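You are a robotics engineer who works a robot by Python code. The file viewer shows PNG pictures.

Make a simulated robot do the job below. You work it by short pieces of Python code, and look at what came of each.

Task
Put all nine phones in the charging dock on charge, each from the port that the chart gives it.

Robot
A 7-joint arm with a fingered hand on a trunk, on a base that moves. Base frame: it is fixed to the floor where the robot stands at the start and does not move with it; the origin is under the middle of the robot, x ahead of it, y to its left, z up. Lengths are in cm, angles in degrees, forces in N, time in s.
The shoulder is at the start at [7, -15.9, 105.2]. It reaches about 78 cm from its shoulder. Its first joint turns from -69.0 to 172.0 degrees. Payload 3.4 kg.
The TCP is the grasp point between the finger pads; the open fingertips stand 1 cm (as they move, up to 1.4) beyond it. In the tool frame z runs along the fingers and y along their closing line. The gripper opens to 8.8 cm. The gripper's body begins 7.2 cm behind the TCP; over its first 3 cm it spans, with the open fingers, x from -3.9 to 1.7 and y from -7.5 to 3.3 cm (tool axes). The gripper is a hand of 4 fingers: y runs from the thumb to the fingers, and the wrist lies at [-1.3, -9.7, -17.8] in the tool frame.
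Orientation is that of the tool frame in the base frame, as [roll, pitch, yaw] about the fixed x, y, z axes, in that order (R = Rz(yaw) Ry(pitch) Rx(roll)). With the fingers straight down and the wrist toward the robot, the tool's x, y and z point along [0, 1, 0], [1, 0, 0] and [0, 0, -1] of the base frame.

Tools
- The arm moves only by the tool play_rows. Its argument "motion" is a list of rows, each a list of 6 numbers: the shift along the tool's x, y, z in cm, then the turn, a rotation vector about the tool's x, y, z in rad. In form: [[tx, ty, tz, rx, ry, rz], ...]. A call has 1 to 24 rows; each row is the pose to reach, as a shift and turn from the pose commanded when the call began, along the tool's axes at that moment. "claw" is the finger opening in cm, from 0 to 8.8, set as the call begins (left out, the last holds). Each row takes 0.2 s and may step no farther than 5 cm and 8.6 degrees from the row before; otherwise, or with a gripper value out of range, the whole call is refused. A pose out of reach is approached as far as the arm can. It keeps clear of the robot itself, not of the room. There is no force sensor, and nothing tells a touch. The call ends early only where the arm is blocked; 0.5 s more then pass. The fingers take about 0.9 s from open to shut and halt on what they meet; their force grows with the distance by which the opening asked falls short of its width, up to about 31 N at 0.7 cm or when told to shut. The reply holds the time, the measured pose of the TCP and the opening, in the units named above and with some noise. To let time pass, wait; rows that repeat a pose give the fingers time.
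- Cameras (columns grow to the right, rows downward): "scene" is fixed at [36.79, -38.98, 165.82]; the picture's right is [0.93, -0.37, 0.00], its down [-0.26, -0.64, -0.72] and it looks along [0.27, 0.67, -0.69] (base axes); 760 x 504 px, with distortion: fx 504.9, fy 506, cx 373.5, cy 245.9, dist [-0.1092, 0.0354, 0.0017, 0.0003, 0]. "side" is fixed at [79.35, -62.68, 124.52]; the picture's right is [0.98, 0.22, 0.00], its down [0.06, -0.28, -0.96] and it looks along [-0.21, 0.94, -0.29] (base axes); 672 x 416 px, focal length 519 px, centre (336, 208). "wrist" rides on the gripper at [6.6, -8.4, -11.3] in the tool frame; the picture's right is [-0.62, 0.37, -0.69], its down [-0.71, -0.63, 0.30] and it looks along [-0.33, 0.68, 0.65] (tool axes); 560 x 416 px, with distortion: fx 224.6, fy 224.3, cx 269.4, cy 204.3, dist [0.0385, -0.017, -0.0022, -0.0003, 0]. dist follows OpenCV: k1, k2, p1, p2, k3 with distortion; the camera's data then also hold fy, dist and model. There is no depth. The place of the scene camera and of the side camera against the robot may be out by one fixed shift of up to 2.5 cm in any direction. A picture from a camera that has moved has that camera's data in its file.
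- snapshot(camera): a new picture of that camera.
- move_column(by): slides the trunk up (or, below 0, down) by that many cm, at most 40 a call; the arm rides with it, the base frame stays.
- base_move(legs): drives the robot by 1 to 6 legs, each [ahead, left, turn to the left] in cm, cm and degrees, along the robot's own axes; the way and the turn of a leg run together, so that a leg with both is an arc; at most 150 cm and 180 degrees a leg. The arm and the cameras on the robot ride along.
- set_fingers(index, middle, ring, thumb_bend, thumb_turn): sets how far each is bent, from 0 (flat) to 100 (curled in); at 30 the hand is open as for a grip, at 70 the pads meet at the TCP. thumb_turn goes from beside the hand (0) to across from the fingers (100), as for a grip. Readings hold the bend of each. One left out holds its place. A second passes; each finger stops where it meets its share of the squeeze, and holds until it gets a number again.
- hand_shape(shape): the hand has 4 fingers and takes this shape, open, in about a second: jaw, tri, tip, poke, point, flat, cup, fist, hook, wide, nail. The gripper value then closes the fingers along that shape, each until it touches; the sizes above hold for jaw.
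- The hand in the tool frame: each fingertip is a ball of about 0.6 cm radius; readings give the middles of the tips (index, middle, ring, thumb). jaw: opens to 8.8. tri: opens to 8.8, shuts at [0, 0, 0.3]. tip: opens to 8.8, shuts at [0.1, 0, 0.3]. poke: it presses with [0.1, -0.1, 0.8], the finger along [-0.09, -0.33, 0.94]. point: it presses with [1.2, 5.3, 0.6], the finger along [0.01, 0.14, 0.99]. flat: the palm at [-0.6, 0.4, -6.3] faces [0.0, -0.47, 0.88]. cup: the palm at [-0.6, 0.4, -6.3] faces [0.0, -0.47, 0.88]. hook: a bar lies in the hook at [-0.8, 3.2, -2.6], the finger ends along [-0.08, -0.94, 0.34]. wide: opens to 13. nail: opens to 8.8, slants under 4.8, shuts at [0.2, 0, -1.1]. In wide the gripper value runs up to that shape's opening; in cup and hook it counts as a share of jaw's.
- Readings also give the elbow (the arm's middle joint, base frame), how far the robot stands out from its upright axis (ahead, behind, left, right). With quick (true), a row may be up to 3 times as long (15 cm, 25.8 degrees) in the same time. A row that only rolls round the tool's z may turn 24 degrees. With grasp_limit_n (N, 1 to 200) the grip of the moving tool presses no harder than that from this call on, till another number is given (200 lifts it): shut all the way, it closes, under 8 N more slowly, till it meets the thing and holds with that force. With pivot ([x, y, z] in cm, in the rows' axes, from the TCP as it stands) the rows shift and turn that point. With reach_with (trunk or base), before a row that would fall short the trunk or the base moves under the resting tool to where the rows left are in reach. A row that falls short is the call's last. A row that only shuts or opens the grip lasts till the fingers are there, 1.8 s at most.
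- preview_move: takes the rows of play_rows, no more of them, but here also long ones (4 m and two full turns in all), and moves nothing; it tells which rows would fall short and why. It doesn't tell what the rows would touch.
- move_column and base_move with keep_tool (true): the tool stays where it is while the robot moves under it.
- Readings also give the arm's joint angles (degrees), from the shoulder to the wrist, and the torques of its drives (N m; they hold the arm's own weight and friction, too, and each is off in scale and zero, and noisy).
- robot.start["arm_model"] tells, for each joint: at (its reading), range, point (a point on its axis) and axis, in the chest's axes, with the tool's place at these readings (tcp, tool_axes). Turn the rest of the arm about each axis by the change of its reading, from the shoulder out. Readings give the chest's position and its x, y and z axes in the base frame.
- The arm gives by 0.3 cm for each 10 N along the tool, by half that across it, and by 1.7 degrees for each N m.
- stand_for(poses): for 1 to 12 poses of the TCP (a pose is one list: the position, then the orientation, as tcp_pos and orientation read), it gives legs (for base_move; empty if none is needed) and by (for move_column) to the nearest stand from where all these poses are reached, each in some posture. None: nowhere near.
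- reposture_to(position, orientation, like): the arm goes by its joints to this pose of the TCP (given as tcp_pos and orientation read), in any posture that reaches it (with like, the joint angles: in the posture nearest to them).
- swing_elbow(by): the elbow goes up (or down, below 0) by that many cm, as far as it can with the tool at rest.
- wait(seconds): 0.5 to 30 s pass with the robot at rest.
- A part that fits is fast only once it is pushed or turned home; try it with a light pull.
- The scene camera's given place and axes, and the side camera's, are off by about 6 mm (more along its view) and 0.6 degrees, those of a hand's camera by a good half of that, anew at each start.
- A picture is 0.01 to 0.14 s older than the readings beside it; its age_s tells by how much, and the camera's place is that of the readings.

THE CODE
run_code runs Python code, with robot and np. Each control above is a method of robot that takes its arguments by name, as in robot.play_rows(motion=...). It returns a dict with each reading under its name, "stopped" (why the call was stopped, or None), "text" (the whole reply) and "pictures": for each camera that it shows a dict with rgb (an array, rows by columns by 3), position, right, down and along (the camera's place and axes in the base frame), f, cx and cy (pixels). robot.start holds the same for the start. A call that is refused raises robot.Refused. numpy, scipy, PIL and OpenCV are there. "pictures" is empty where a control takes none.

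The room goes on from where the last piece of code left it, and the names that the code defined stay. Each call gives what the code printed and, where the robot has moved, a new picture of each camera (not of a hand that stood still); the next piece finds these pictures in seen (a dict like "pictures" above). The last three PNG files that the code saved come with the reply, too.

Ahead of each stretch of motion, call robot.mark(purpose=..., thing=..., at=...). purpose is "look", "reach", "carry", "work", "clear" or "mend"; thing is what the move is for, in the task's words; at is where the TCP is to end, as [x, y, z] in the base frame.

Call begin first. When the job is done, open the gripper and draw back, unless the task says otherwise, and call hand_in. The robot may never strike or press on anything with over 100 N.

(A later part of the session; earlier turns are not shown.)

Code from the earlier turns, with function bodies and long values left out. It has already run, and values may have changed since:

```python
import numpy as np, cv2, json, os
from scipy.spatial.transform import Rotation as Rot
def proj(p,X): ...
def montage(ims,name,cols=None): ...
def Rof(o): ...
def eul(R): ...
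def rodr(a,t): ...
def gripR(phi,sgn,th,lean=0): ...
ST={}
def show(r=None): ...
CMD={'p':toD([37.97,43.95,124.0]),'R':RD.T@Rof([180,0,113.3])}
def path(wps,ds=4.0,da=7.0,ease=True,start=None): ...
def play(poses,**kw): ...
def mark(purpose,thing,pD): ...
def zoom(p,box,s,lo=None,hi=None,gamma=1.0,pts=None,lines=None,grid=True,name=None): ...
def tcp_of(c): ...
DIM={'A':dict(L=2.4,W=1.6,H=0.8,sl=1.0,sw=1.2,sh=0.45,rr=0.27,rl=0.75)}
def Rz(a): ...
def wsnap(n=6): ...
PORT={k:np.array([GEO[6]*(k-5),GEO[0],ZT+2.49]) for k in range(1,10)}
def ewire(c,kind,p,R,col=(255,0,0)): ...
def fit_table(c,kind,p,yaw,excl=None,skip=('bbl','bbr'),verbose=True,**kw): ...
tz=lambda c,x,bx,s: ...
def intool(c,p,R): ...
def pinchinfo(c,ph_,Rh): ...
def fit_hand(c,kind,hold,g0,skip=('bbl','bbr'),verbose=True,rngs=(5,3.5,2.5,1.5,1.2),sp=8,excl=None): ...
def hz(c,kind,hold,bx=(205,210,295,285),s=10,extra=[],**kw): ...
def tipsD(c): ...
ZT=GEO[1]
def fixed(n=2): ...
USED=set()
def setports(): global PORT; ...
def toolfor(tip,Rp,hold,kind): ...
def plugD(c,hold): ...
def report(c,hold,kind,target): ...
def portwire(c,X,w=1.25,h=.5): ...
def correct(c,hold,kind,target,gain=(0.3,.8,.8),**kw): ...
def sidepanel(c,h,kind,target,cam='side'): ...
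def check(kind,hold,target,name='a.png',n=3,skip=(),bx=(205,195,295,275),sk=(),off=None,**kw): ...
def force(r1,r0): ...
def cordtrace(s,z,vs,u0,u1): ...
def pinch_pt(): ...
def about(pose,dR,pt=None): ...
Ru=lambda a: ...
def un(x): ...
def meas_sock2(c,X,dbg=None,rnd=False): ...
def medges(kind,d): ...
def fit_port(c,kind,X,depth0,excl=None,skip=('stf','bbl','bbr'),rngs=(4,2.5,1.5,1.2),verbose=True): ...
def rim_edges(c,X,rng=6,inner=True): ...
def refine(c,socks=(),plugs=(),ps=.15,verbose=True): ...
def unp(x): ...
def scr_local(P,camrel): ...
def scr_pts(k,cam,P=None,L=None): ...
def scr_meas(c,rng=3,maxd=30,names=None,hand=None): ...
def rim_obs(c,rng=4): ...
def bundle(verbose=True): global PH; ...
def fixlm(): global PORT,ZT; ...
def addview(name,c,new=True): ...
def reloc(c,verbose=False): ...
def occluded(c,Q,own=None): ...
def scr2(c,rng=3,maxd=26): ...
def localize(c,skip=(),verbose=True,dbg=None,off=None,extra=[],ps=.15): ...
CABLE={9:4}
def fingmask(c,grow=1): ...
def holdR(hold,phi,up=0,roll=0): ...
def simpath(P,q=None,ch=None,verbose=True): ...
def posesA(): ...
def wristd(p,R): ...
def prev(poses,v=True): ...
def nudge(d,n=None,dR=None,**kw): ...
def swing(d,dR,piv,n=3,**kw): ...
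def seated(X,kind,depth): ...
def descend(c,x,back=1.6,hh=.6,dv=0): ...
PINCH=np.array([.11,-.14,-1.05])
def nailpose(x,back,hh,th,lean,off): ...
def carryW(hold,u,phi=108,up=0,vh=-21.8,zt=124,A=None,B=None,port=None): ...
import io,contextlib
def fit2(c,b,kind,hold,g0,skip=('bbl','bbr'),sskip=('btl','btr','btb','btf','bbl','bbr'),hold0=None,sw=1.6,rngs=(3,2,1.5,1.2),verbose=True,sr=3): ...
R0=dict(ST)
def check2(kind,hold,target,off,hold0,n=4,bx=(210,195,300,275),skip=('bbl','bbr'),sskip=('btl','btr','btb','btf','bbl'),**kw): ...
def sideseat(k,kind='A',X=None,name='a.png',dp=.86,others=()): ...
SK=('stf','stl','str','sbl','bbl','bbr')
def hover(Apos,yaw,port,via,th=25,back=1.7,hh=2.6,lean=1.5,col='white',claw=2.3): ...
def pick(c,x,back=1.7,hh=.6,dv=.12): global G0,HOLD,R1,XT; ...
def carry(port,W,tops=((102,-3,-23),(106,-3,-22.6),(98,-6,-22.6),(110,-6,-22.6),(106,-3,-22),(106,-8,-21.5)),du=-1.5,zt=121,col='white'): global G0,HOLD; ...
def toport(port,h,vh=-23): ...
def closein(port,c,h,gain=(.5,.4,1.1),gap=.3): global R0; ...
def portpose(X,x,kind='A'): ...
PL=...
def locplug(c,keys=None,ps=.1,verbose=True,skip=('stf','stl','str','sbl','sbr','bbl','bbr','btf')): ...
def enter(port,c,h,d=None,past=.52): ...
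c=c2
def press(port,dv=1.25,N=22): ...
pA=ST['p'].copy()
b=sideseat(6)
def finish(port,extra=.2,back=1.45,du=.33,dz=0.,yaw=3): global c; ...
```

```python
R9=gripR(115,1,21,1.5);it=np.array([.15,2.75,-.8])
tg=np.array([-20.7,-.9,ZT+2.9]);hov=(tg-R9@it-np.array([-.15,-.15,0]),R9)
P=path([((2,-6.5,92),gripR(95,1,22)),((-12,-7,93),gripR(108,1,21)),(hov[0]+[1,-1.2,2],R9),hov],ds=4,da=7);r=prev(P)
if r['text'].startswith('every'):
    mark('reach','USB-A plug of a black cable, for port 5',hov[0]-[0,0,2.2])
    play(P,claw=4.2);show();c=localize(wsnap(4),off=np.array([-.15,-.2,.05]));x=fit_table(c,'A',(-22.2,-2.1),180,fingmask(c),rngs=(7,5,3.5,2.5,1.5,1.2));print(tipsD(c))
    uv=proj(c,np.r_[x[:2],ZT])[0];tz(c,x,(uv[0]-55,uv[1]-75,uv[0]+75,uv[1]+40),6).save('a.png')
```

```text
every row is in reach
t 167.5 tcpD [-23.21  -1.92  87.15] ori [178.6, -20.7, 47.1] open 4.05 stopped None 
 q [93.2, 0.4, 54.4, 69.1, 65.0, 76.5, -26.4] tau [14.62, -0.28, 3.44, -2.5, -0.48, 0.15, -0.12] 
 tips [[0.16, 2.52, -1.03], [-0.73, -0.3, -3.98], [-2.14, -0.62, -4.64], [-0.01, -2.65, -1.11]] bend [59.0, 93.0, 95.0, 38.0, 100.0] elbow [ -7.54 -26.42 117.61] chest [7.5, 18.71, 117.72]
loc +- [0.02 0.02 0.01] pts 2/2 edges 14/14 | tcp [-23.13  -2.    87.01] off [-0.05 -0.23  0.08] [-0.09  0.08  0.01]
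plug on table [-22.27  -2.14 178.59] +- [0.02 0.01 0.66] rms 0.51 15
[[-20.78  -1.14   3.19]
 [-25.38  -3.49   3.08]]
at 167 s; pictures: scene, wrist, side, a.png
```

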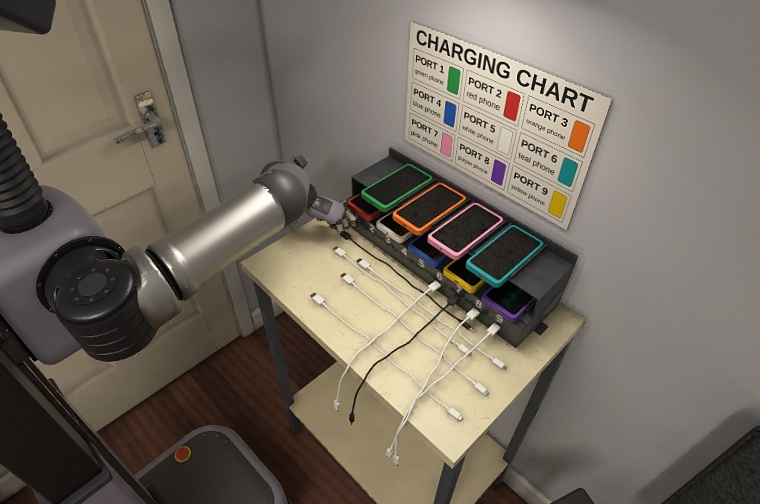

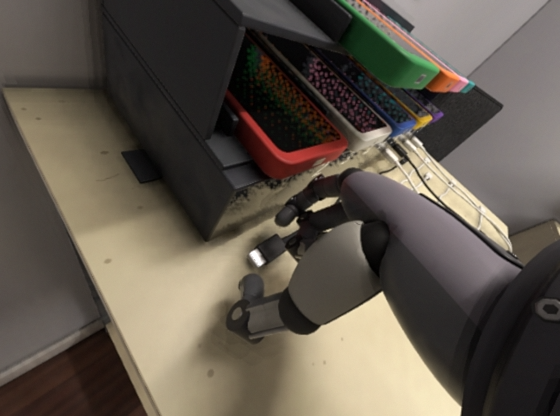

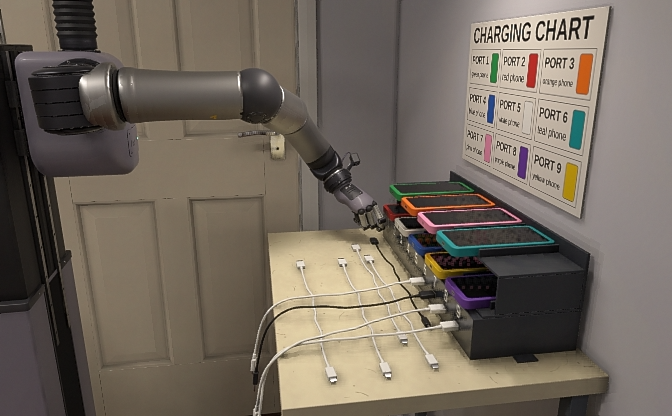

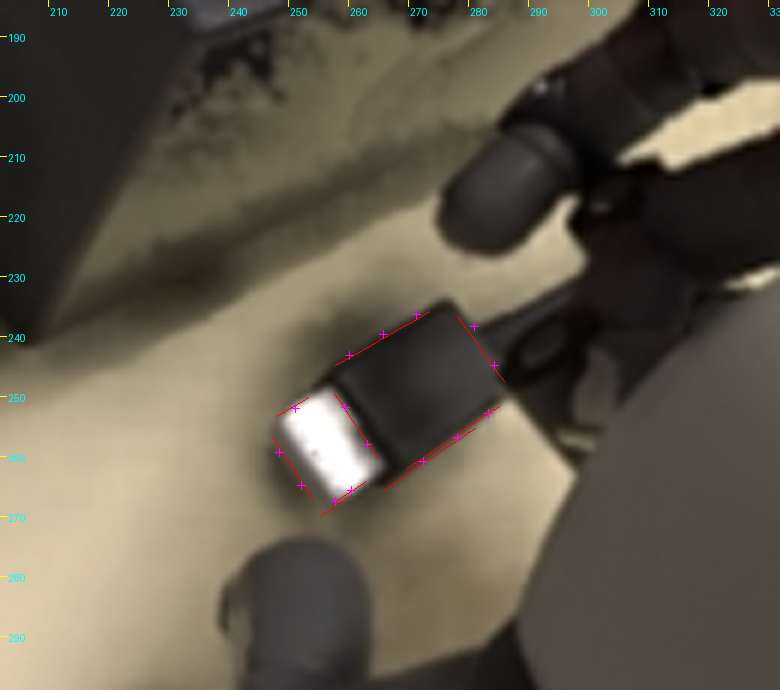

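```python
it=np.array(ST['fingertips'][0]);off=c['off'].copy();R1=dict(ST)
ip=lambda u,v,h_,phi,th:(np.array([u,v,ZT+h_])-gripR(phi,1,th,1.)@it-off,gripR(phi,1,th,1.))
Pd=[ip(-20.72,-.85,2.3,115,21),ip(-20.7,-.62,1.4,115,21),ip(-20.7,-.6,.76,115,21)]
Pr=path([ip(-20.75,-1.3,.74,127,21),ip(-20.85,-2.1,.74,148,22),ip(-20.95,-2.85,.74,172,23)],ds=.5,da=7,start=Pd[-1])
r=prev(Pd+Pr)
if r['text'].startswith('every'):
    mark('work','USB-A plug of a black cable: draw it out from the dock',Pr[-1][0])
    play(Pd+Pr);show();print('F',force(ST,R1))
    c=localize(wsnap(4),off=off);print(tipsD(c));x=fit_table(c,'A',(-22.2,-4.3),184,fingmask(c),rngs=(9,7,5,3.5,2.5,1.5,1.2))
    uv=proj(c,np.r_[x[:2],ZT])[0];tz(c,x,(uv[0]-45,uv[1]-45,uv[0]+75,uv[1]+90),6).save('a.png')
```

```text
every row is in reach
t 170.4 tcpD [-21.36  -5.19  84.71] ori [179.1, -22.9, 104.0] open 4.16 stopped None 
 q [100.8, 21.8, 41.8, 94.3, 30.7, 32.6, -42.2] tau [14.52, 0.28, 3.77, -2.1, -0.18, 0.04, -0.22] 
 tips [[0.16, 2.52, -1.03], [-0.73, -0.3, -3.98], [-2.14, -0.62, -4.64], [0.03, -2.83, -1.04]] bend [59.0, 93.0, 95.0, 38.0, 100.0] elbow [  3.35 -27.29 120.71] chest [7.42, 18.56, 117.66]
F [ 1.49 -2.83  2.11]
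loc +- [0.02 0.01 0.02] pts 6/6 edges 8/8 | tcp [-21.53  -5.27  84.58] off [-0.03 -0.2   0.08] [-0.08 -0.02  0.28]
[[-20.94  -2.82   0.74]
 [-21.54  -8.14   0.61]]
plug on table [-21.98  -4.39 191.39] +- [0.01 0.01 0.82] rms 0.34 13
at 170 s; pictures: scene, wrist, side, a.png
```

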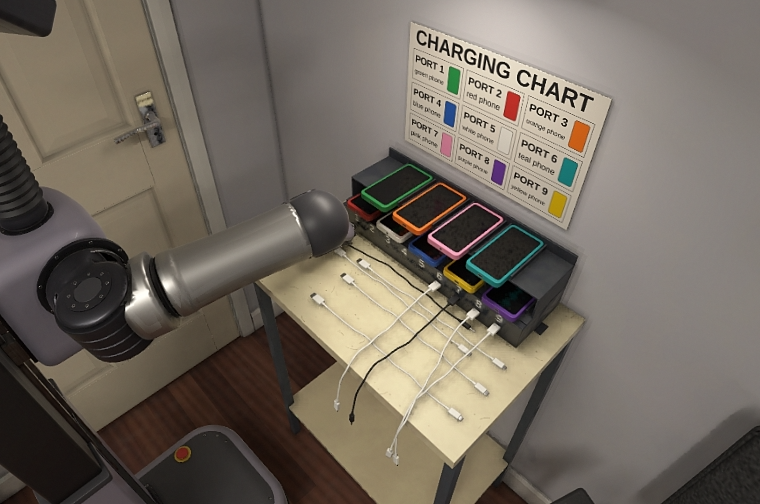

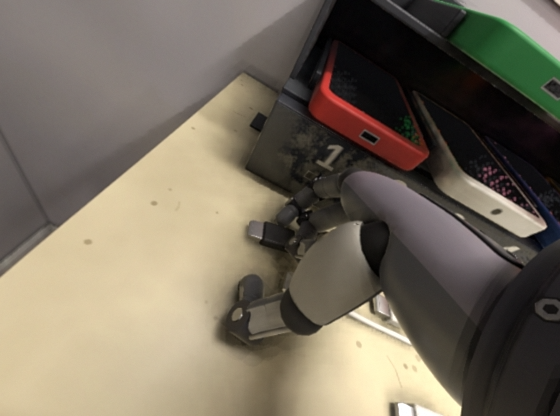

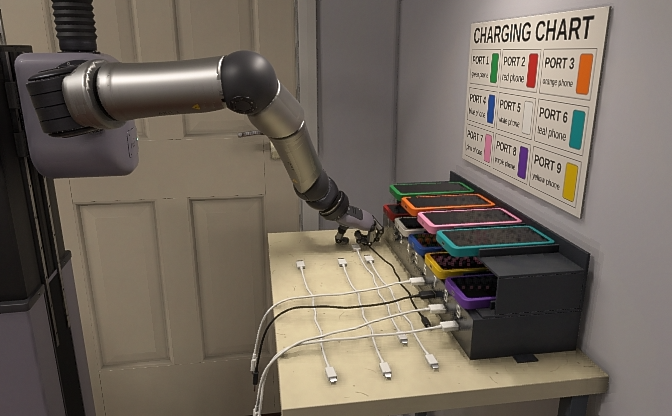

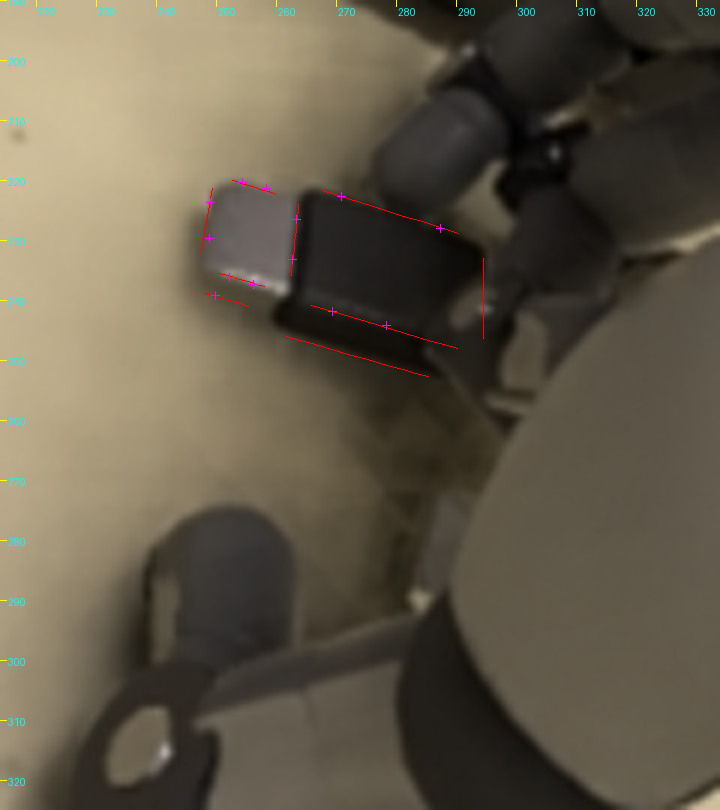

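```python
XT=x.copy();R1=dict(ST);off=c['off'].copy()
g=nailpose(np.r_[x[:2]+[-.0,.12+.17],185],1.56,.62,24,1.5,off);p0,R0_=CMD['p'].copy(),CMD['R'].copy()
print(g[0]-p0)
mark('reach','USB-A plug of a black cable, for port 5',g[0])
mid=(p0+(g[0]-p0)*[.3,.5,0]+[0,0,.05],gripR(177,1,23.5,1.2))
play(path([mid],ds=.5));play(path([g],ds=.4),claw=2.2)
c=localize(wsnap(3),off=off);print(tipsD(c),'F',force(ST,R1));x=fit_table(c,'A',XT,XT[2],fingmask(c),rngs=(7,5,3.5,2.5,1.5,1.2))
tz(c,x,(205,185,315,295),7).save('a.png')
```

```text
[ 0.84  1.39 -0.15]
loc +- [0.02 0.02 0.01] pts 5/5 edges 10/10 | tcp [-20.72  -3.93  84.42] off [-0.05 -0.25  0.08] [-0.06  0.17  0.2 ]
[[-20.65  -2.56   0.76]
 [-20.28  -5.6    0.62]] F [-1.5   3.13 -0.53]
plug on table [-21.93  -4.38 191.77] +- [0.02 0.01 0.84] rms 0.42 16
at 173 s; pictures: scene, wrist, side, a.png
```

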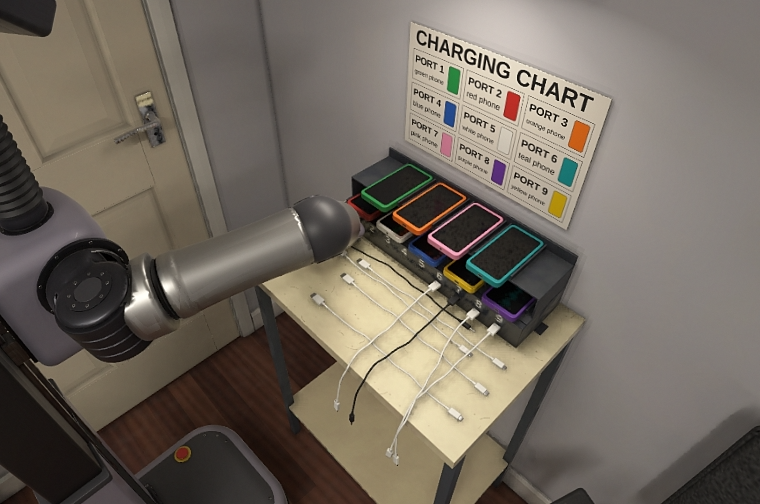

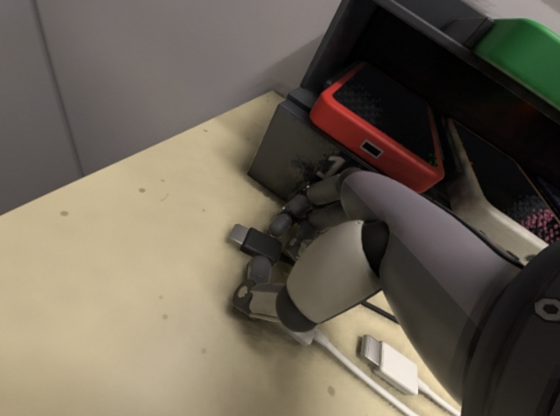

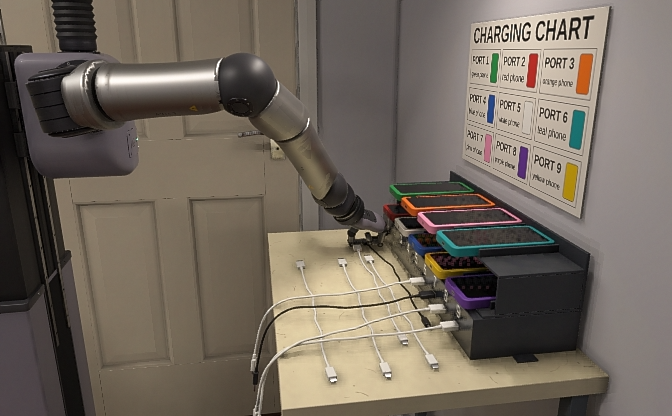

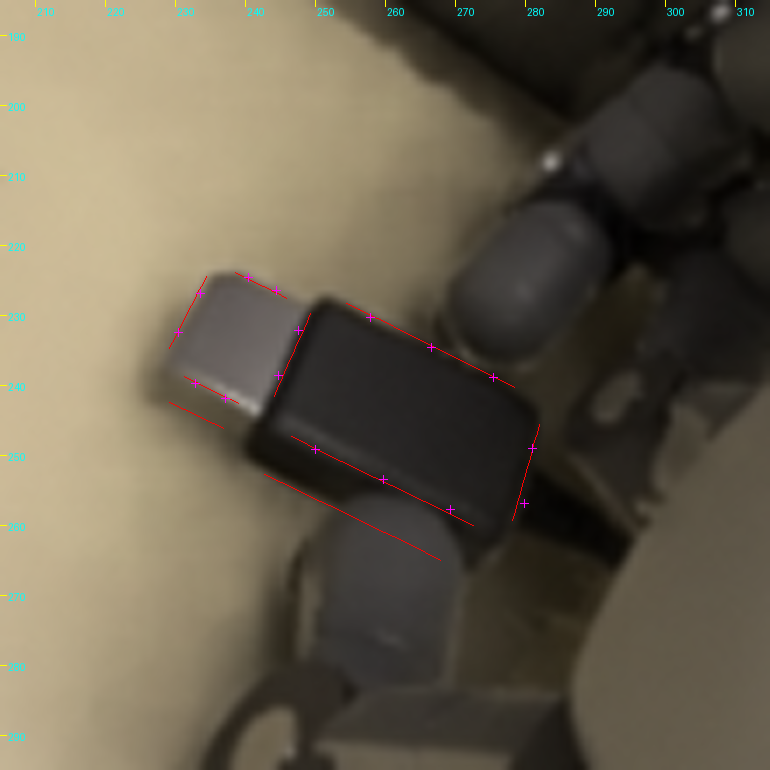

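```python
print(ST['fingertips'],ST['opening']);XT=x.copy()
play([(CMD['p']+[.08,-.1,-.04],CMD['R'])]*2,claw=0,grasp_limit_n=7);show();print('F',force(ST,R1))
c=localize(wsnap(4),off=c['off']);x=fit_table(c,'A',XT+[0,-.1,0],XT[2],fingmask(c),rngs=(5,3.5,2.5,1.5,1.2));print(tipsD(c))
HOLD=intool(c,np.r_[x[:2],ZT+DIM['A']['H']/2],Rz(x[2]));G0=pinchinfo(c,*HOLD);print(G0)
tz(c,x,(210,200,300,275),8).save('a.png')
```

```text
[[0.32, 1.39, -1.17], [-0.75, -0.28, -4.11], [-2.12, -0.59, -4.85], [0.21, -1.67, -1.15]] 2.1
t 173.8 tcpD [-20.56  -3.8   84.62] ori [178.5, -24.1, 117.4] open 1.31 stopped None 
 q [100.4, 23.3, 39.1, 87.3, 25.6, 15.1, -48.1] tau [13.55, 0.29, 3.81, -2.16, -0.19, 0.17, -0.19] 
 tips [[0.29, 1.05, -1.09], [-0.7, -0.32, -4.2], [-2.09, -0.52, -4.88], [0.27, -1.43, -1.19]] bend [73.0, 95.0, 97.0, 50.0, 100.0] elbow [  4.18 -27.67 120.39] chest [7.41, 18.54, 117.66]
F [-1.17  1.78 -2.59]
loc +- [0.02 0.02 0.01] pts 5/5 edges 10/10 | tcp [-20.65  -3.89  84.38] off [-0.07 -0.11  0.07] [-0.16  0.16  0.25]
plug on table [-21.94  -4.32 189.48] +- [0.01 0.01 0.79] rms 0.36 12
[[-20.56  -2.86   0.62]
 [-20.28  -5.32   0.64]]
[[-1.59 -1.21  0.24]
 [-1.47  1.27  0.27]]
at 174 s; pictures: scene, wrist, side, a.png
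```

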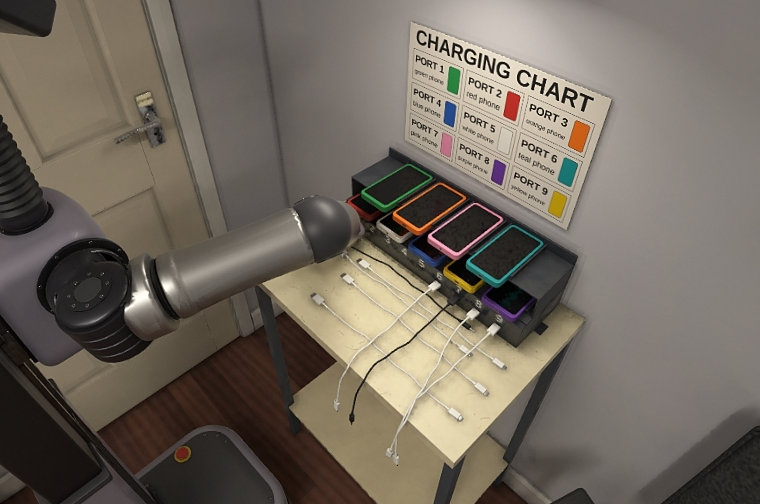

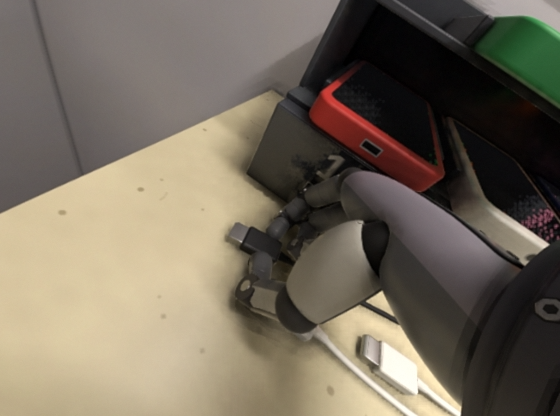

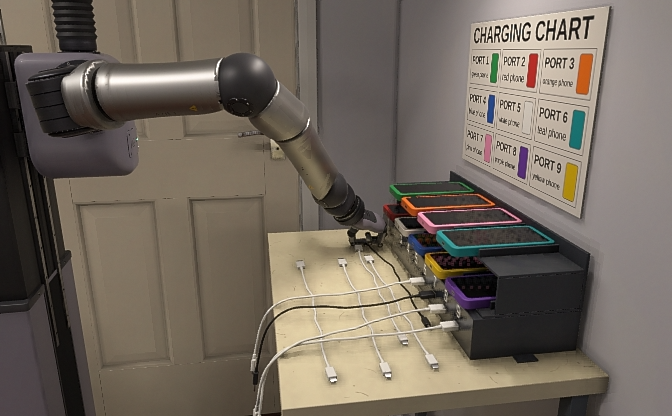

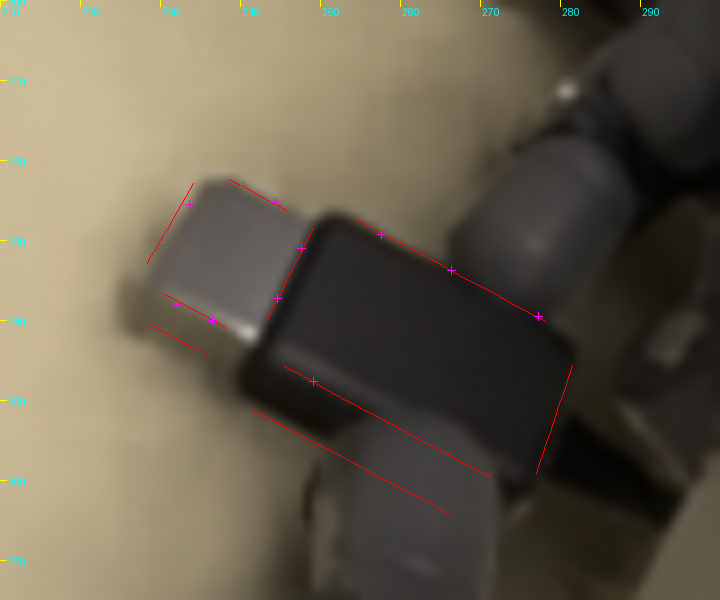

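```python
def carry(port,W,tops=((102,-3,-23),(106,-3,-22.6),(98,-6,-22.6),(110,-6,-22.6),(106,-3,-22),(106,-8,-21.5)),du=-1.5,zt=121,col='white',first=(0,0,2.5)):
    p0=CMD['p'].copy();u=PORT[port][0]
    for phi,up,vh in tops:
        P=path([(p0+first,CMD['R'])]+W+[((u+du,vh,zt),holdR(HOLD,phi,up))],ds=3.3,da=6.5);P2=path([((u-1,vh,106),holdR(HOLD,94,-2))],ds=3.6,start=P[-1]);r=prev(P+P2)
        if r['text'].startswith('every'): break
    else: return None,None
    print(phi,up,vh,len(P))
    mark('carry','USB-A plug of a %s cable, to port %d'%(col,port),toolfor(PORT[port]+[0,-1.7,0],Rz(90),HOLD,'A')[0])
    play([(p0+[0,0,.05],CMD['R']),(p0+np.array(first)*.16,CMD['R'])]+P,claw=0,grasp_limit_n=14);show()
    c=wsnap(1);c['tcp']=tcp_of(c);h=fit_hand(c,'A',HOLD,G0);hz(c,'A',h,(210,200,300,275),7).save('a.png');return c,h
c,h=carry(5,[((-20,-7.5,97),holdR(HOLD,183,5)),((-18,-6.5,108),holdR(HOLD,168,10)),((-10,-6.5,119),holdR(HOLD,138,8))],tops=((98,-3,-23.5),(102,-3,-23),(106,-3,-22.6),(98,-8,-22.6)),du=-1,col='black',first=(0,-1,2.5))
```

```text
every row is in reach
98 -3 -23.5 20
t 179.7 tcpD [ -1.08 -23.28 121.31] ori [178.5, -21.0, 26.2] open 0.97 stopped None 
 q [168.7, 45.3, 48.4, 127.2, 104.7, 106.2, -30.4] tau [5.96, -3.34, 3.01, -3.94, -0.48, 0.17, -0.18] 
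 tips [[0.29, 0.99, -0.97], [-0.64, -0.26, -4.89], [-2.16, -0.46, -5.48], [0.35, -1.36, -1.11]] bend [73.0, 100.0, 100.0, 50.0, 100.0] elbow [ 14.02 -47.78 138.19] chest [7.49, 18.4, 117.59]
in hand d [ -0.1   -0.01   0.02  -4.91 -16.44  13.57] +- [0.08 0.03 0.06 3.02 4.98 2.9 ] rms 0.31 8 tip [ 2.73 -0.96 -0.45]
at 180 s; pictures: scene, wrist, side, a.png
```

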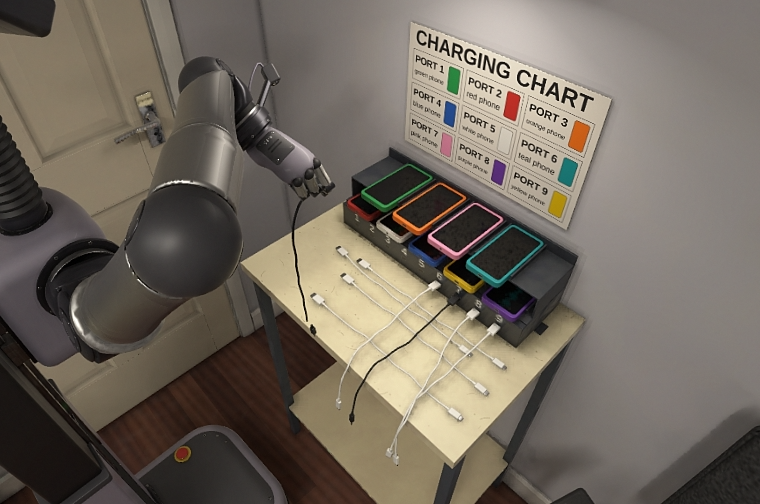

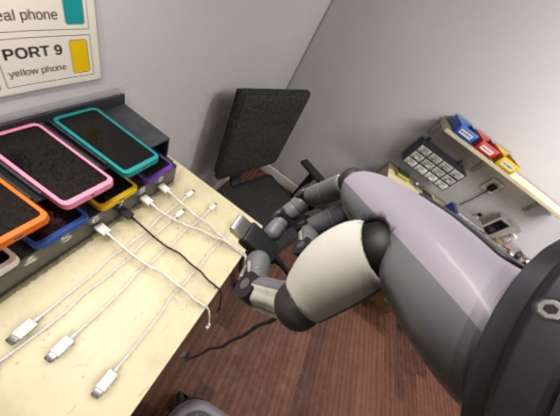

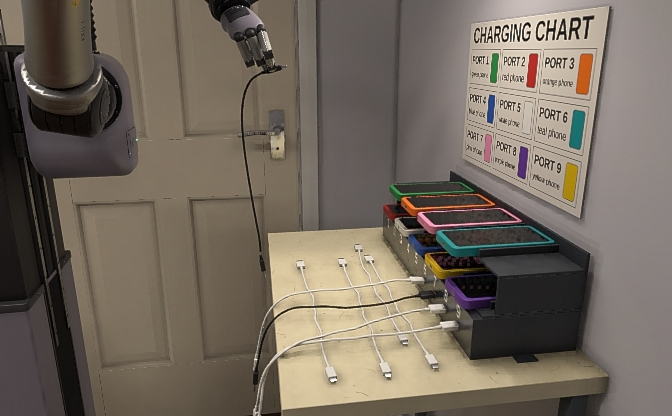

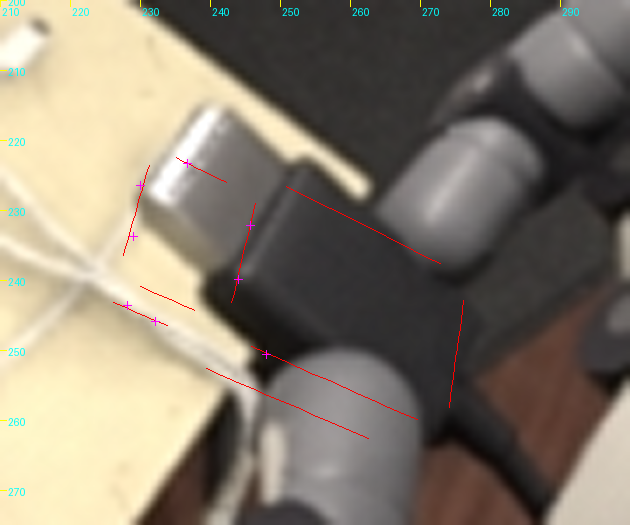

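```python
def fit_multi(c,kind,hold,g0,yaws=(-10,-5,0,5),pitches=(-12,-5,2),skip=('bbl','bbr'),rngs=(3,2.2,1.5,1.2)):
    best=None
    for yw in yaws:
        for pt_ in pitches:
            h0=(hold[0],hold[1]@Rof([0,pt_,yw]));c1=dict(c)
            with contextlib.redirect_stdout(io.StringIO()): h=fit_hand(c1,kind,h0,g0,skip=skip,rngs=rngs)
            sc_=sum(np.exp(-.5*(e[1]/.45)**2)*(1 if m[4]<.3 else .6) for e,m in zip(c1['eres'],c1['M']))
            if best is None or sc_>best[0]: best=(sc_,h,c1['M'])
    c['M']=best[2];h=best[1];print('multi score %.1f of %d'%(best[0],len(best[2])),'turn from hold',np.degrees(Rot.from_matrix(hold[1].T@h[1]).as_rotvec()),'tip',h[0]+h[1][:,0]*DIM[kind]['sl'])
    return h
c=wsnap(3);c['tcp']=tcp_of(c);h=fit_multi(c,'A',HOLD,G0);hz(c,'A',h,(210,200,300,275),7).save('a.png')
```

```text
multi score 9.5 of 13 turn from hold [ -0.36 -17.09  -4.72] tip [ 2.74 -0.14 -0.45]
at 183 s; pictures: a.png
```

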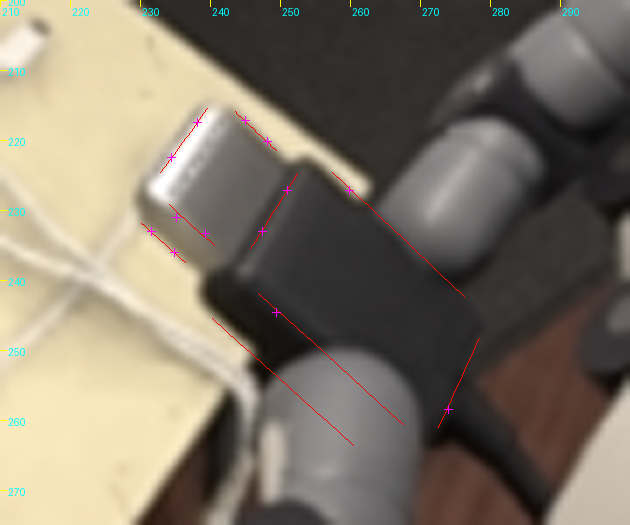

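```python
H9=h;TD=np.array([-.3,-13.1,90.])
g=nailpose(TD,1.55,1.7,24,1.5,np.array([-.05,-.1,0]))
P=path([((-1,-23.3,108),gripR(94,1,22,1.5)),((-.6,-20.5,95),gripR(90,1,23,1.5)),(g[0]+[0,-1.2,2.6],g[1]),g],ds=3.3,da=6);r=prev(P)
if r['text'].startswith('every'):
    mark('mend','USB-A plug of a black cable: level it on the table',g[0]-[0,0,1.1])
    play(P);show();R1=dict(ST)
    c=localize(wsnap(4),off=np.array([-.05,-.1,0]));print(tipsD(c));h=fit_multi(c,'A',HOLD,G0,pitches=(-25,-17,-9));p_,R_=plugD(c,h);print(p_,eul(Rz(-90)@R_))
    hz(c,'A',h,(190,180,330,340),5).save('a.png')
```

```text
every row is in reach
t 188.5 tcpD [ -0.42 -14.24  85.85] ori [178.4, -23.9, 22.2] open 0.94 stopped None 
 q [111.0, 27.2, 30.4, 113.6, 62.9, 76.4, 11.7] tau [11.94, -1.33, 2.77, -1.6, -0.31, 0.37, -0.11] 
 tips [[0.14, 1.02, -1.05], [-0.64, -0.26, -4.89], [-2.16, -0.46, -5.48], [0.2, -1.37, -1.24]] bend [73.0, 100.0, 100.0, 50.0, 100.0] elbow [  6.35 -29.04 124.63] chest [7.59, 18.65, 117.75]
loc +- [0.02 0.04 0.03] pts 6/8 edges 0/0 | tcp [ -0.4  -14.33  85.74] off [-0.26 -0.03  0.23] [-0.03  0.13 -0.06]
[[  0.6  -14.63   1.88]
 [ -1.8  -14.65   2.02]]
multi score 11.1 of 17 turn from hold [ 4.06 -7.51 -3.41] tip [ 2.59 -0.21 -0.09]
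[ -0.63 -12.94  86.75] [ 4.3  -7.17  0.48]
at 189 s; pictures: scene, wrist, side, a.png
```

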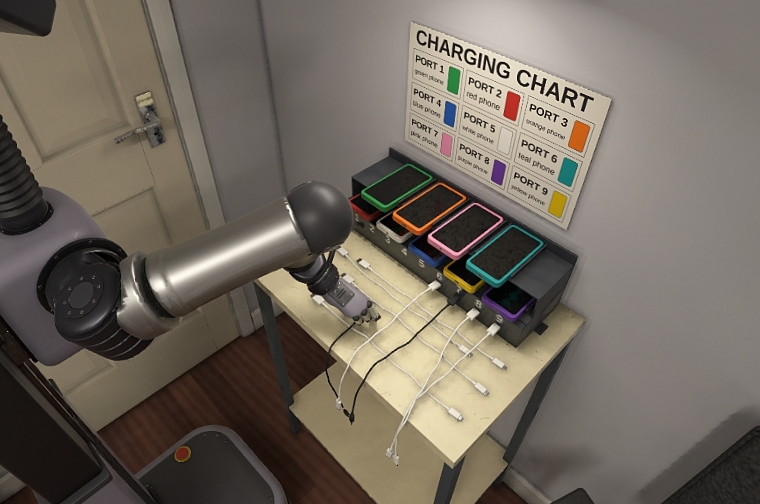

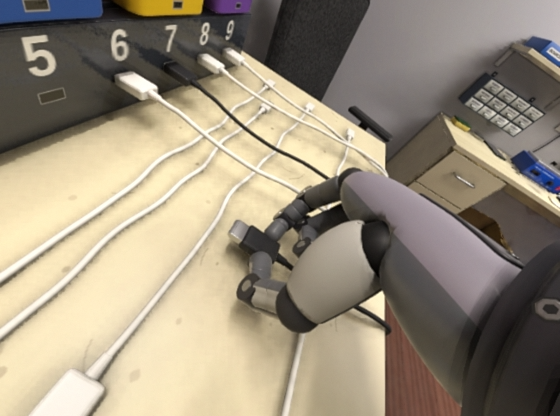

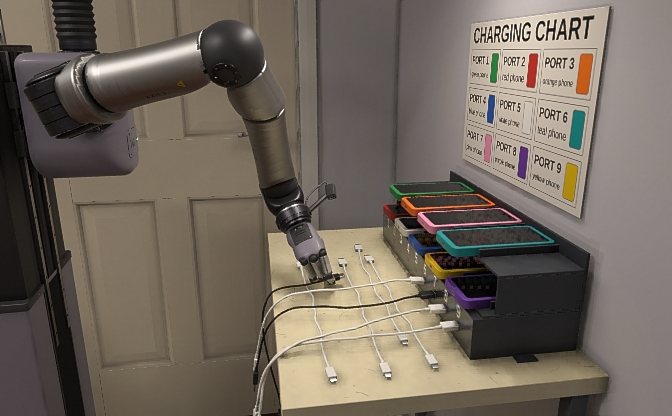

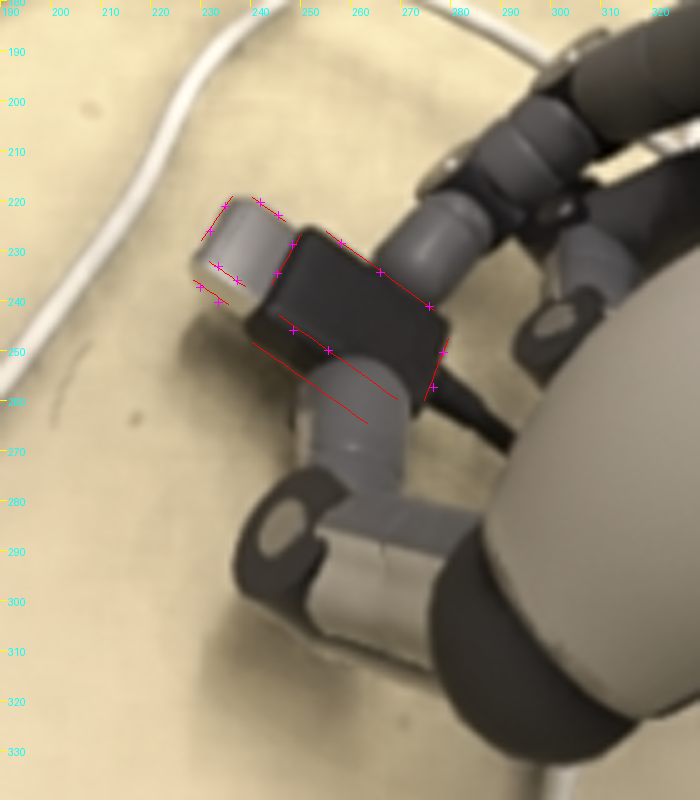

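```python
p0=CMD['p'].copy();R_=CMD['R'].copy()
play([(p0+[0,0,-z_],R_) for z_ in(.6,1.05,1.3)]);print('F',force(ST,R1))
c=localize(wsnap(4),off=c['off']);print(tipsD(c));h=fit_multi(c,'A',HOLD,G0,pitches=(-7,0),yaws=(-6,-2));p_,R_=plugD(c,h);print(p_,eul(Rz(-90)@R_))
x=fit_table(c,'A',p_,90,fingmask(c));HT=intool(c,np.r_[x[:2],ZT+DIM['A']['H']/2],Rz(x[2]));print(pinchinfo(c,*HT),np.degrees(Rot.from_matrix(HOLD[1].T@HT[1]).as_rotvec()))
e=eul(Rz(-90)@R_)
if abs(e[1])<4:
    HOLD=HT;G0=pinchinfo(c,*HT)
    pre=toolfor(PORT[5]+[0.1,-2.0,0.15],Rz(90),HOLD,'A');p0=CMD['p'].copy()
    mark('carry','USB-A plug of a black cable, to port 5',pre[0])
    play(path([(p0+[0,.5,1.3],CMD['R']),(pre[0]+[0,-4,.2],pre[1]),pre],ds=2.6));show()
    c,h=check2('A',HOLD,PORT[5],np.array([-.1,-.1,0]),HOLD)
```

```text
F [-1.13 -1.79 -2.61]
loc +- [0.03 0.04 0.03] pts 5/7 edges 0/0 | tcp [ -0.31 -14.33  84.4 ] off [-0.17 -0.04  0.19] [ 0.17  0.08 -0.01]
[[  0.69 -14.63   0.54]
 [ -1.65 -14.58   0.68]]
multi score 9.6 of 13 turn from hold [ 0.27  2.72 -3.43] tip [ 2.4  -0.19  0.28]
[ -0.5  -12.98  85.16] [0.12 2.74 0.79]
plug on table [ -0.57 -12.97  91.35] +- [0.01 0.01 0.93] rms 0.44 13
[[-1.69 -1.21  0.17]
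 [-1.58  1.12  0.31]] [ 0.06 -0.01 -2.87]
t 195.8 tcpD [ 0.11 -3.74 86.94] ori [178.5, -24.2, 20.9] open 1.01 stopped None 
 q [106.2, 22.3, 33.9, 87.5, 71.1, 70.1, -6.8] tau [15.08, -0.2, 2.87, -2.4, -0.4, 0.38, -0.14] 
 tips [[0.28, 0.95, -0.99], [-0.64, -0.26, -4.89], [-2.16, -0.46, -5.48], [0.36, -1.43, -1.12]] bend [73.0, 100.0, 100.0, 50.0, 100.0] elbow [  4.12 -27.87 123.  ] chest [7.6, 18.66, 117.74]
loc +- [0.01 0.01 0.01] pts 3/4 edges 33/34 | tcp [ 0.25 -3.81 86.76] off [-0.09 -0.19  0.01] [0.22 0.02 0.07]
in hand d [ 0.1   0.02 -0.05 -1.07 -6.02 -1.7 ] +- [0.01 0.03 0.04 2.19 2.45 1.74] rms 0.36 13 tip [ 2.62 -0.25 -0.1 ]
tip-target [ 0.02 -2.15  0.46] roll,pitch(down+),yaw [-0.96 -6.25 -1.58]
joint d [ 0.09  0.05 -0.02  0.51 -5.58 -2.17] side res [('stl', 0.08), ('bbr', 0.8), ('bbr', -0.02), ('str', 0.11), ('sbr', -0.11), ('stf', 0.85)]
tip-target [ 0.06 -2.13  0.41] roll,pitch(down+),yaw [ 0.64 -5.79 -2.13]
same hold: tip-target [ 0.01 -2.19  0.17] roll,pitch(down+),yaw [ 0.02 -0.22  0.07]
at 196 s; pictures: scene, wrist, side, a.png
```

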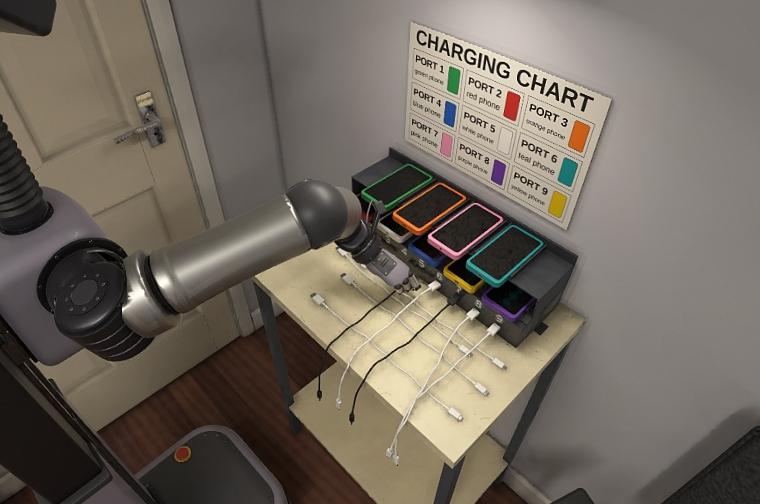

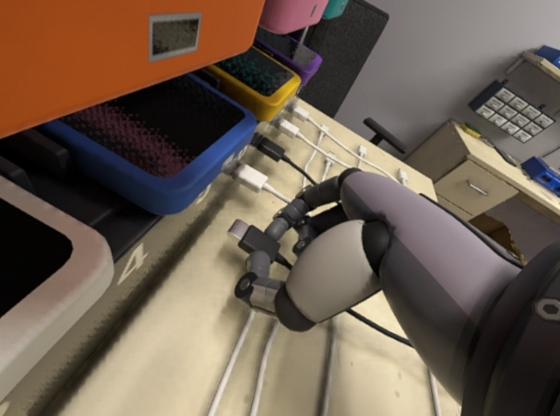

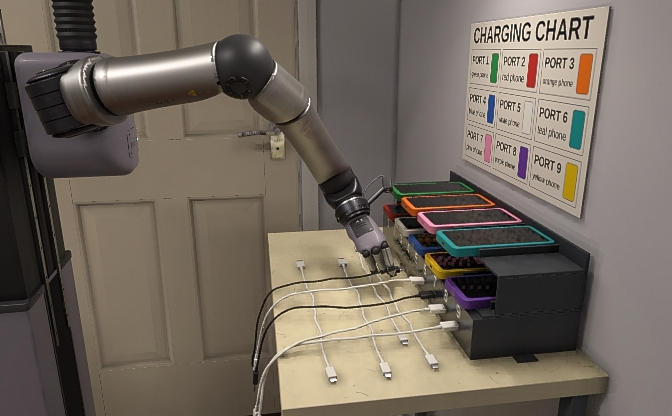

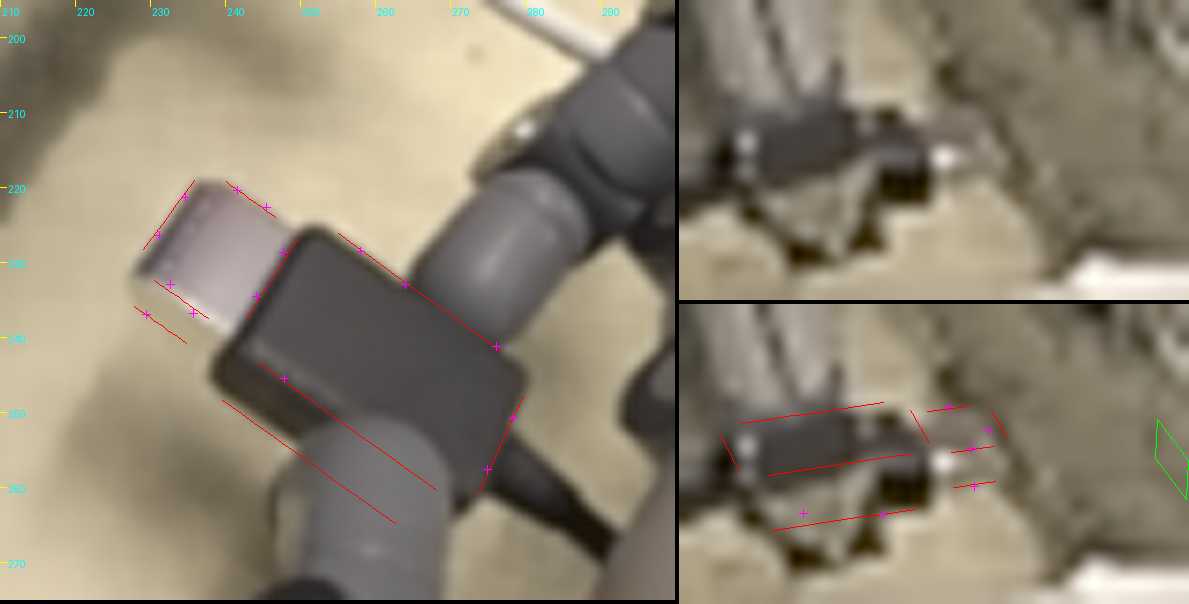

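```python
c,h=closein(5,c,h,gain=(.3,.4,.5),gap=.25)
c=locplug(c);h=fit2(c,c['side'],'A',h,G0,hold0=HOLD,sskip=('btl','btr','btb','btf','bbl','bbr','stf'),skip=('bbl','bbr','stf'));report(c,h,'A',PORT[5])
```

```text
[-0.01  1.84 -0.32]
t 196.8 tcpD [ 0.17 -1.87 86.55] ori [178.4, -21.8, 21.9] open 1.01 stopped None 
 q [103.8, 20.5, 35.2, 80.2, 74.4, 69.2, -14.4] tau [14.67, -0.75, 3.22, -3.13, -0.38, 0.22, -0.2] 
 tips [[0.28, 0.95, -0.99], [-0.64, -0.26, -4.89], [-2.16, -0.46, -5.48], [0.36, -1.43, -1.12]] bend [73.0, 100.0, 100.0, 50.0, 100.0] elbow [  3.09 -27.69 121.6 ] chest [7.61, 18.67, 117.74]
loc +- [0.01 0.01 0.03] pts 1/2 edges 5/5 | tcp [ 0.12 -2.04 86.4 ] off [-0.2  -0.26 -0.03] [-0.02  0.12  0.1 ]
in hand d [ 0.06  0.01 -0.1   1.28  0.77 -0.39] +- [0.01 0.03 0.04 1.06 1.68 1.37] rms 0.33 14 tip [ 2.65 -0.23 -0.09]
tip-target [-0.14 -0.29 -0.01] roll,pitch(down+),yaw [ 1.84 -2.46 -1.42]
joint d [ 0.07  0.02 -0.09  1.57 -3.95 -3.03] side res [('stl', -0.03), ('bbr', 0.22), ('str', -0.12), ('sbr', 0.34), ('stf', 0.79)]
tip-target [-0.11 -0.3  -0.06] roll,pitch(down+),yaw [ 1.56 -1.57 -1.93]
same hold: tip-target [-0.12 -0.32 -0.05] roll,pitch(down+),yaw [ 0.54 -3.23 -1.04]
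with plugs 18 shift [-0.01 -0.    0.01] +- [0.01 0.01 0.03] off [-0.2  -0.25 -0.01]
joint d [ 0.07  0.02 -0.08  1.5  -3.99 -3.04] side res [('stl', -0.08), ('str', -0.19), ('sbr', 0.28)]
tip-target [-0.1  -0.3  -0.04] roll,pitch(down+),yaw [ 1.42 -1.64 -1.93]
at 197 s; pictures: scene, wrist, side, a.png
```

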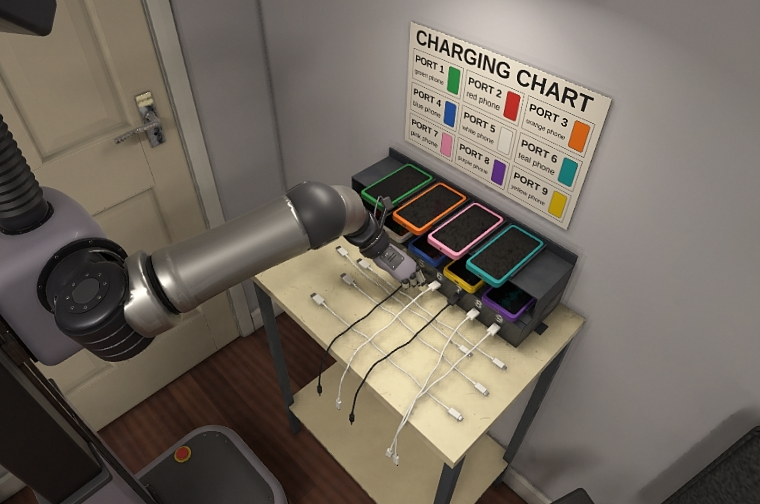

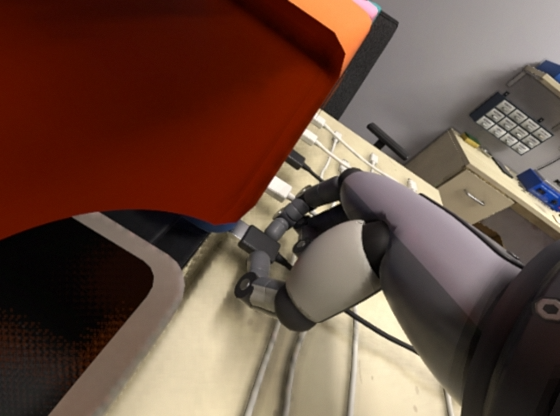

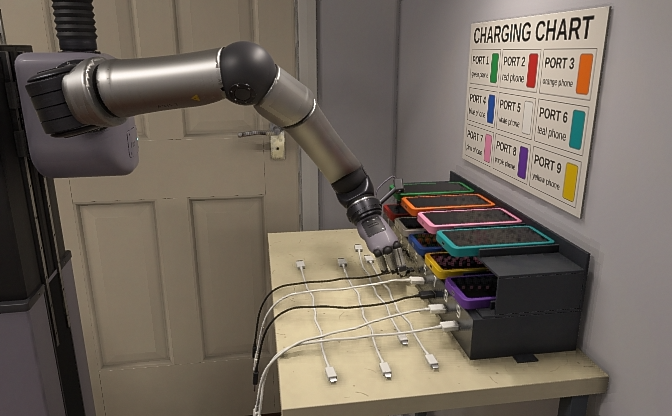

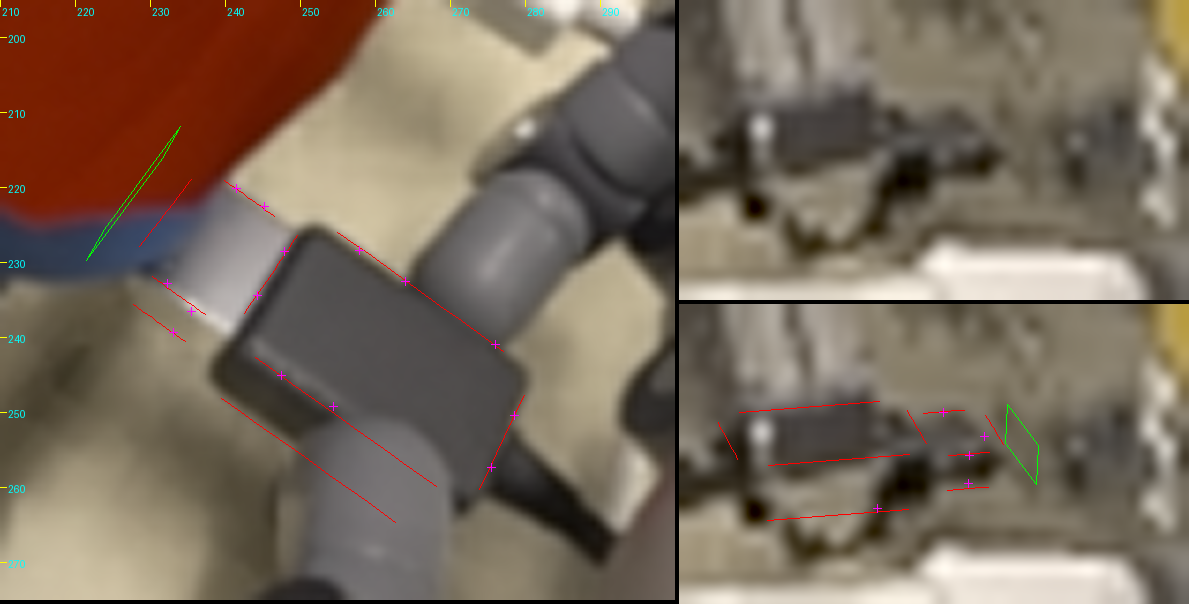

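```python
def enter(port,c,h,d=None,past=.52):
    e,an=report(c,h,'A',PORT[port]+[-.02,0,0]);d=-e if d is None else np.array(d);p0=CMD['p'].copy();g=-e[1]
    lev=np.array([-2.4*np.radians(an[2])*.5-.06,0,-2.4*np.radians(an[1])*.8-.02]);print('level',lev)
    q=p0+[d[0],0,d[2]]
    play([(q+[0,g*.45,0],CMD['R']),(q+[0,g+.06,0],CMD['R']),(q+[0,g+.3,0]+lev*.3,CMD['R']),(q+[0,g+past,0]+lev,CMD['R'])]);show();print('F',force(ST,R0),'adv',ST['p']-R0['p'],'gap was',g)
    a,b=fixed(8);X=PORT[port];uv=proj(b,X)[0];bx=(uv[0]-24,uv[1]-10,uv[0]+10,uv[1]+12)
    c1=wsnap(3)
    montage([zoom(b,bx,15,gamma=.7),zoom(b,bx,15,gamma=.7,lines=ewire(b,'A',*seated(X,'A',.2))+[portwire(b,X,1.25,.5)]),zoom(c['side'],bx,15,gamma=.7),hz(c1,'A',h,(222,212,290,256),7.5,gamma=.8)],'a.png',2)
    return c1
def press(port,dv=1.25,N=22,ku=-.24,kz=-.05):
    play([(CMD['p'],CMD['R'])],claw=0,grasp_limit_n=N)
    piv=CMD['p']+CMD['R']@PINCH
    swing([ku*dv,dv,kz*dv],Rz(-3)@rodr([0,1,0],np.radians(1.)),piv,n=4);show();print('F',force(ST,R0),'adv',ST['p']-R0['p'])
    return sideseat(port)
c1=enter(5,c,h)
```

```text
tip-target [-0.08 -0.3  -0.04] roll,pitch(down+),yaw [ 1.42 -1.64 -1.93]
level [-0.02  0.    0.03]
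t 198.2 tcpD [ 0.4  -1.26 86.72] ori [178.5, -21.9, 21.8] open 1.01 stopped None 
 q [103.2, 20.2, 35.4, 78.0, 74.8, 68.7, -15.9] tau [15.98, -1.01, 3.37, -3.85, -0.8, -0.08, -0.1] 
 tips [[0.17, 1.0, -1.07], [-0.64, -0.26, -4.89], [-2.16, -0.46, -5.48], [0.21, -1.27, -1.18]] bend [73.0, 100.0, 100.0, 50.0, 100.0] elbow [  2.49 -27.31 121.67] chest [7.47, 18.56, 117.7]
F [-0.2   2.88  0.3 ] adv [0.23 0.61 0.17] gap was 0.2955004897116764
at 198 s; pictures: scene, wrist, side, a.png
```

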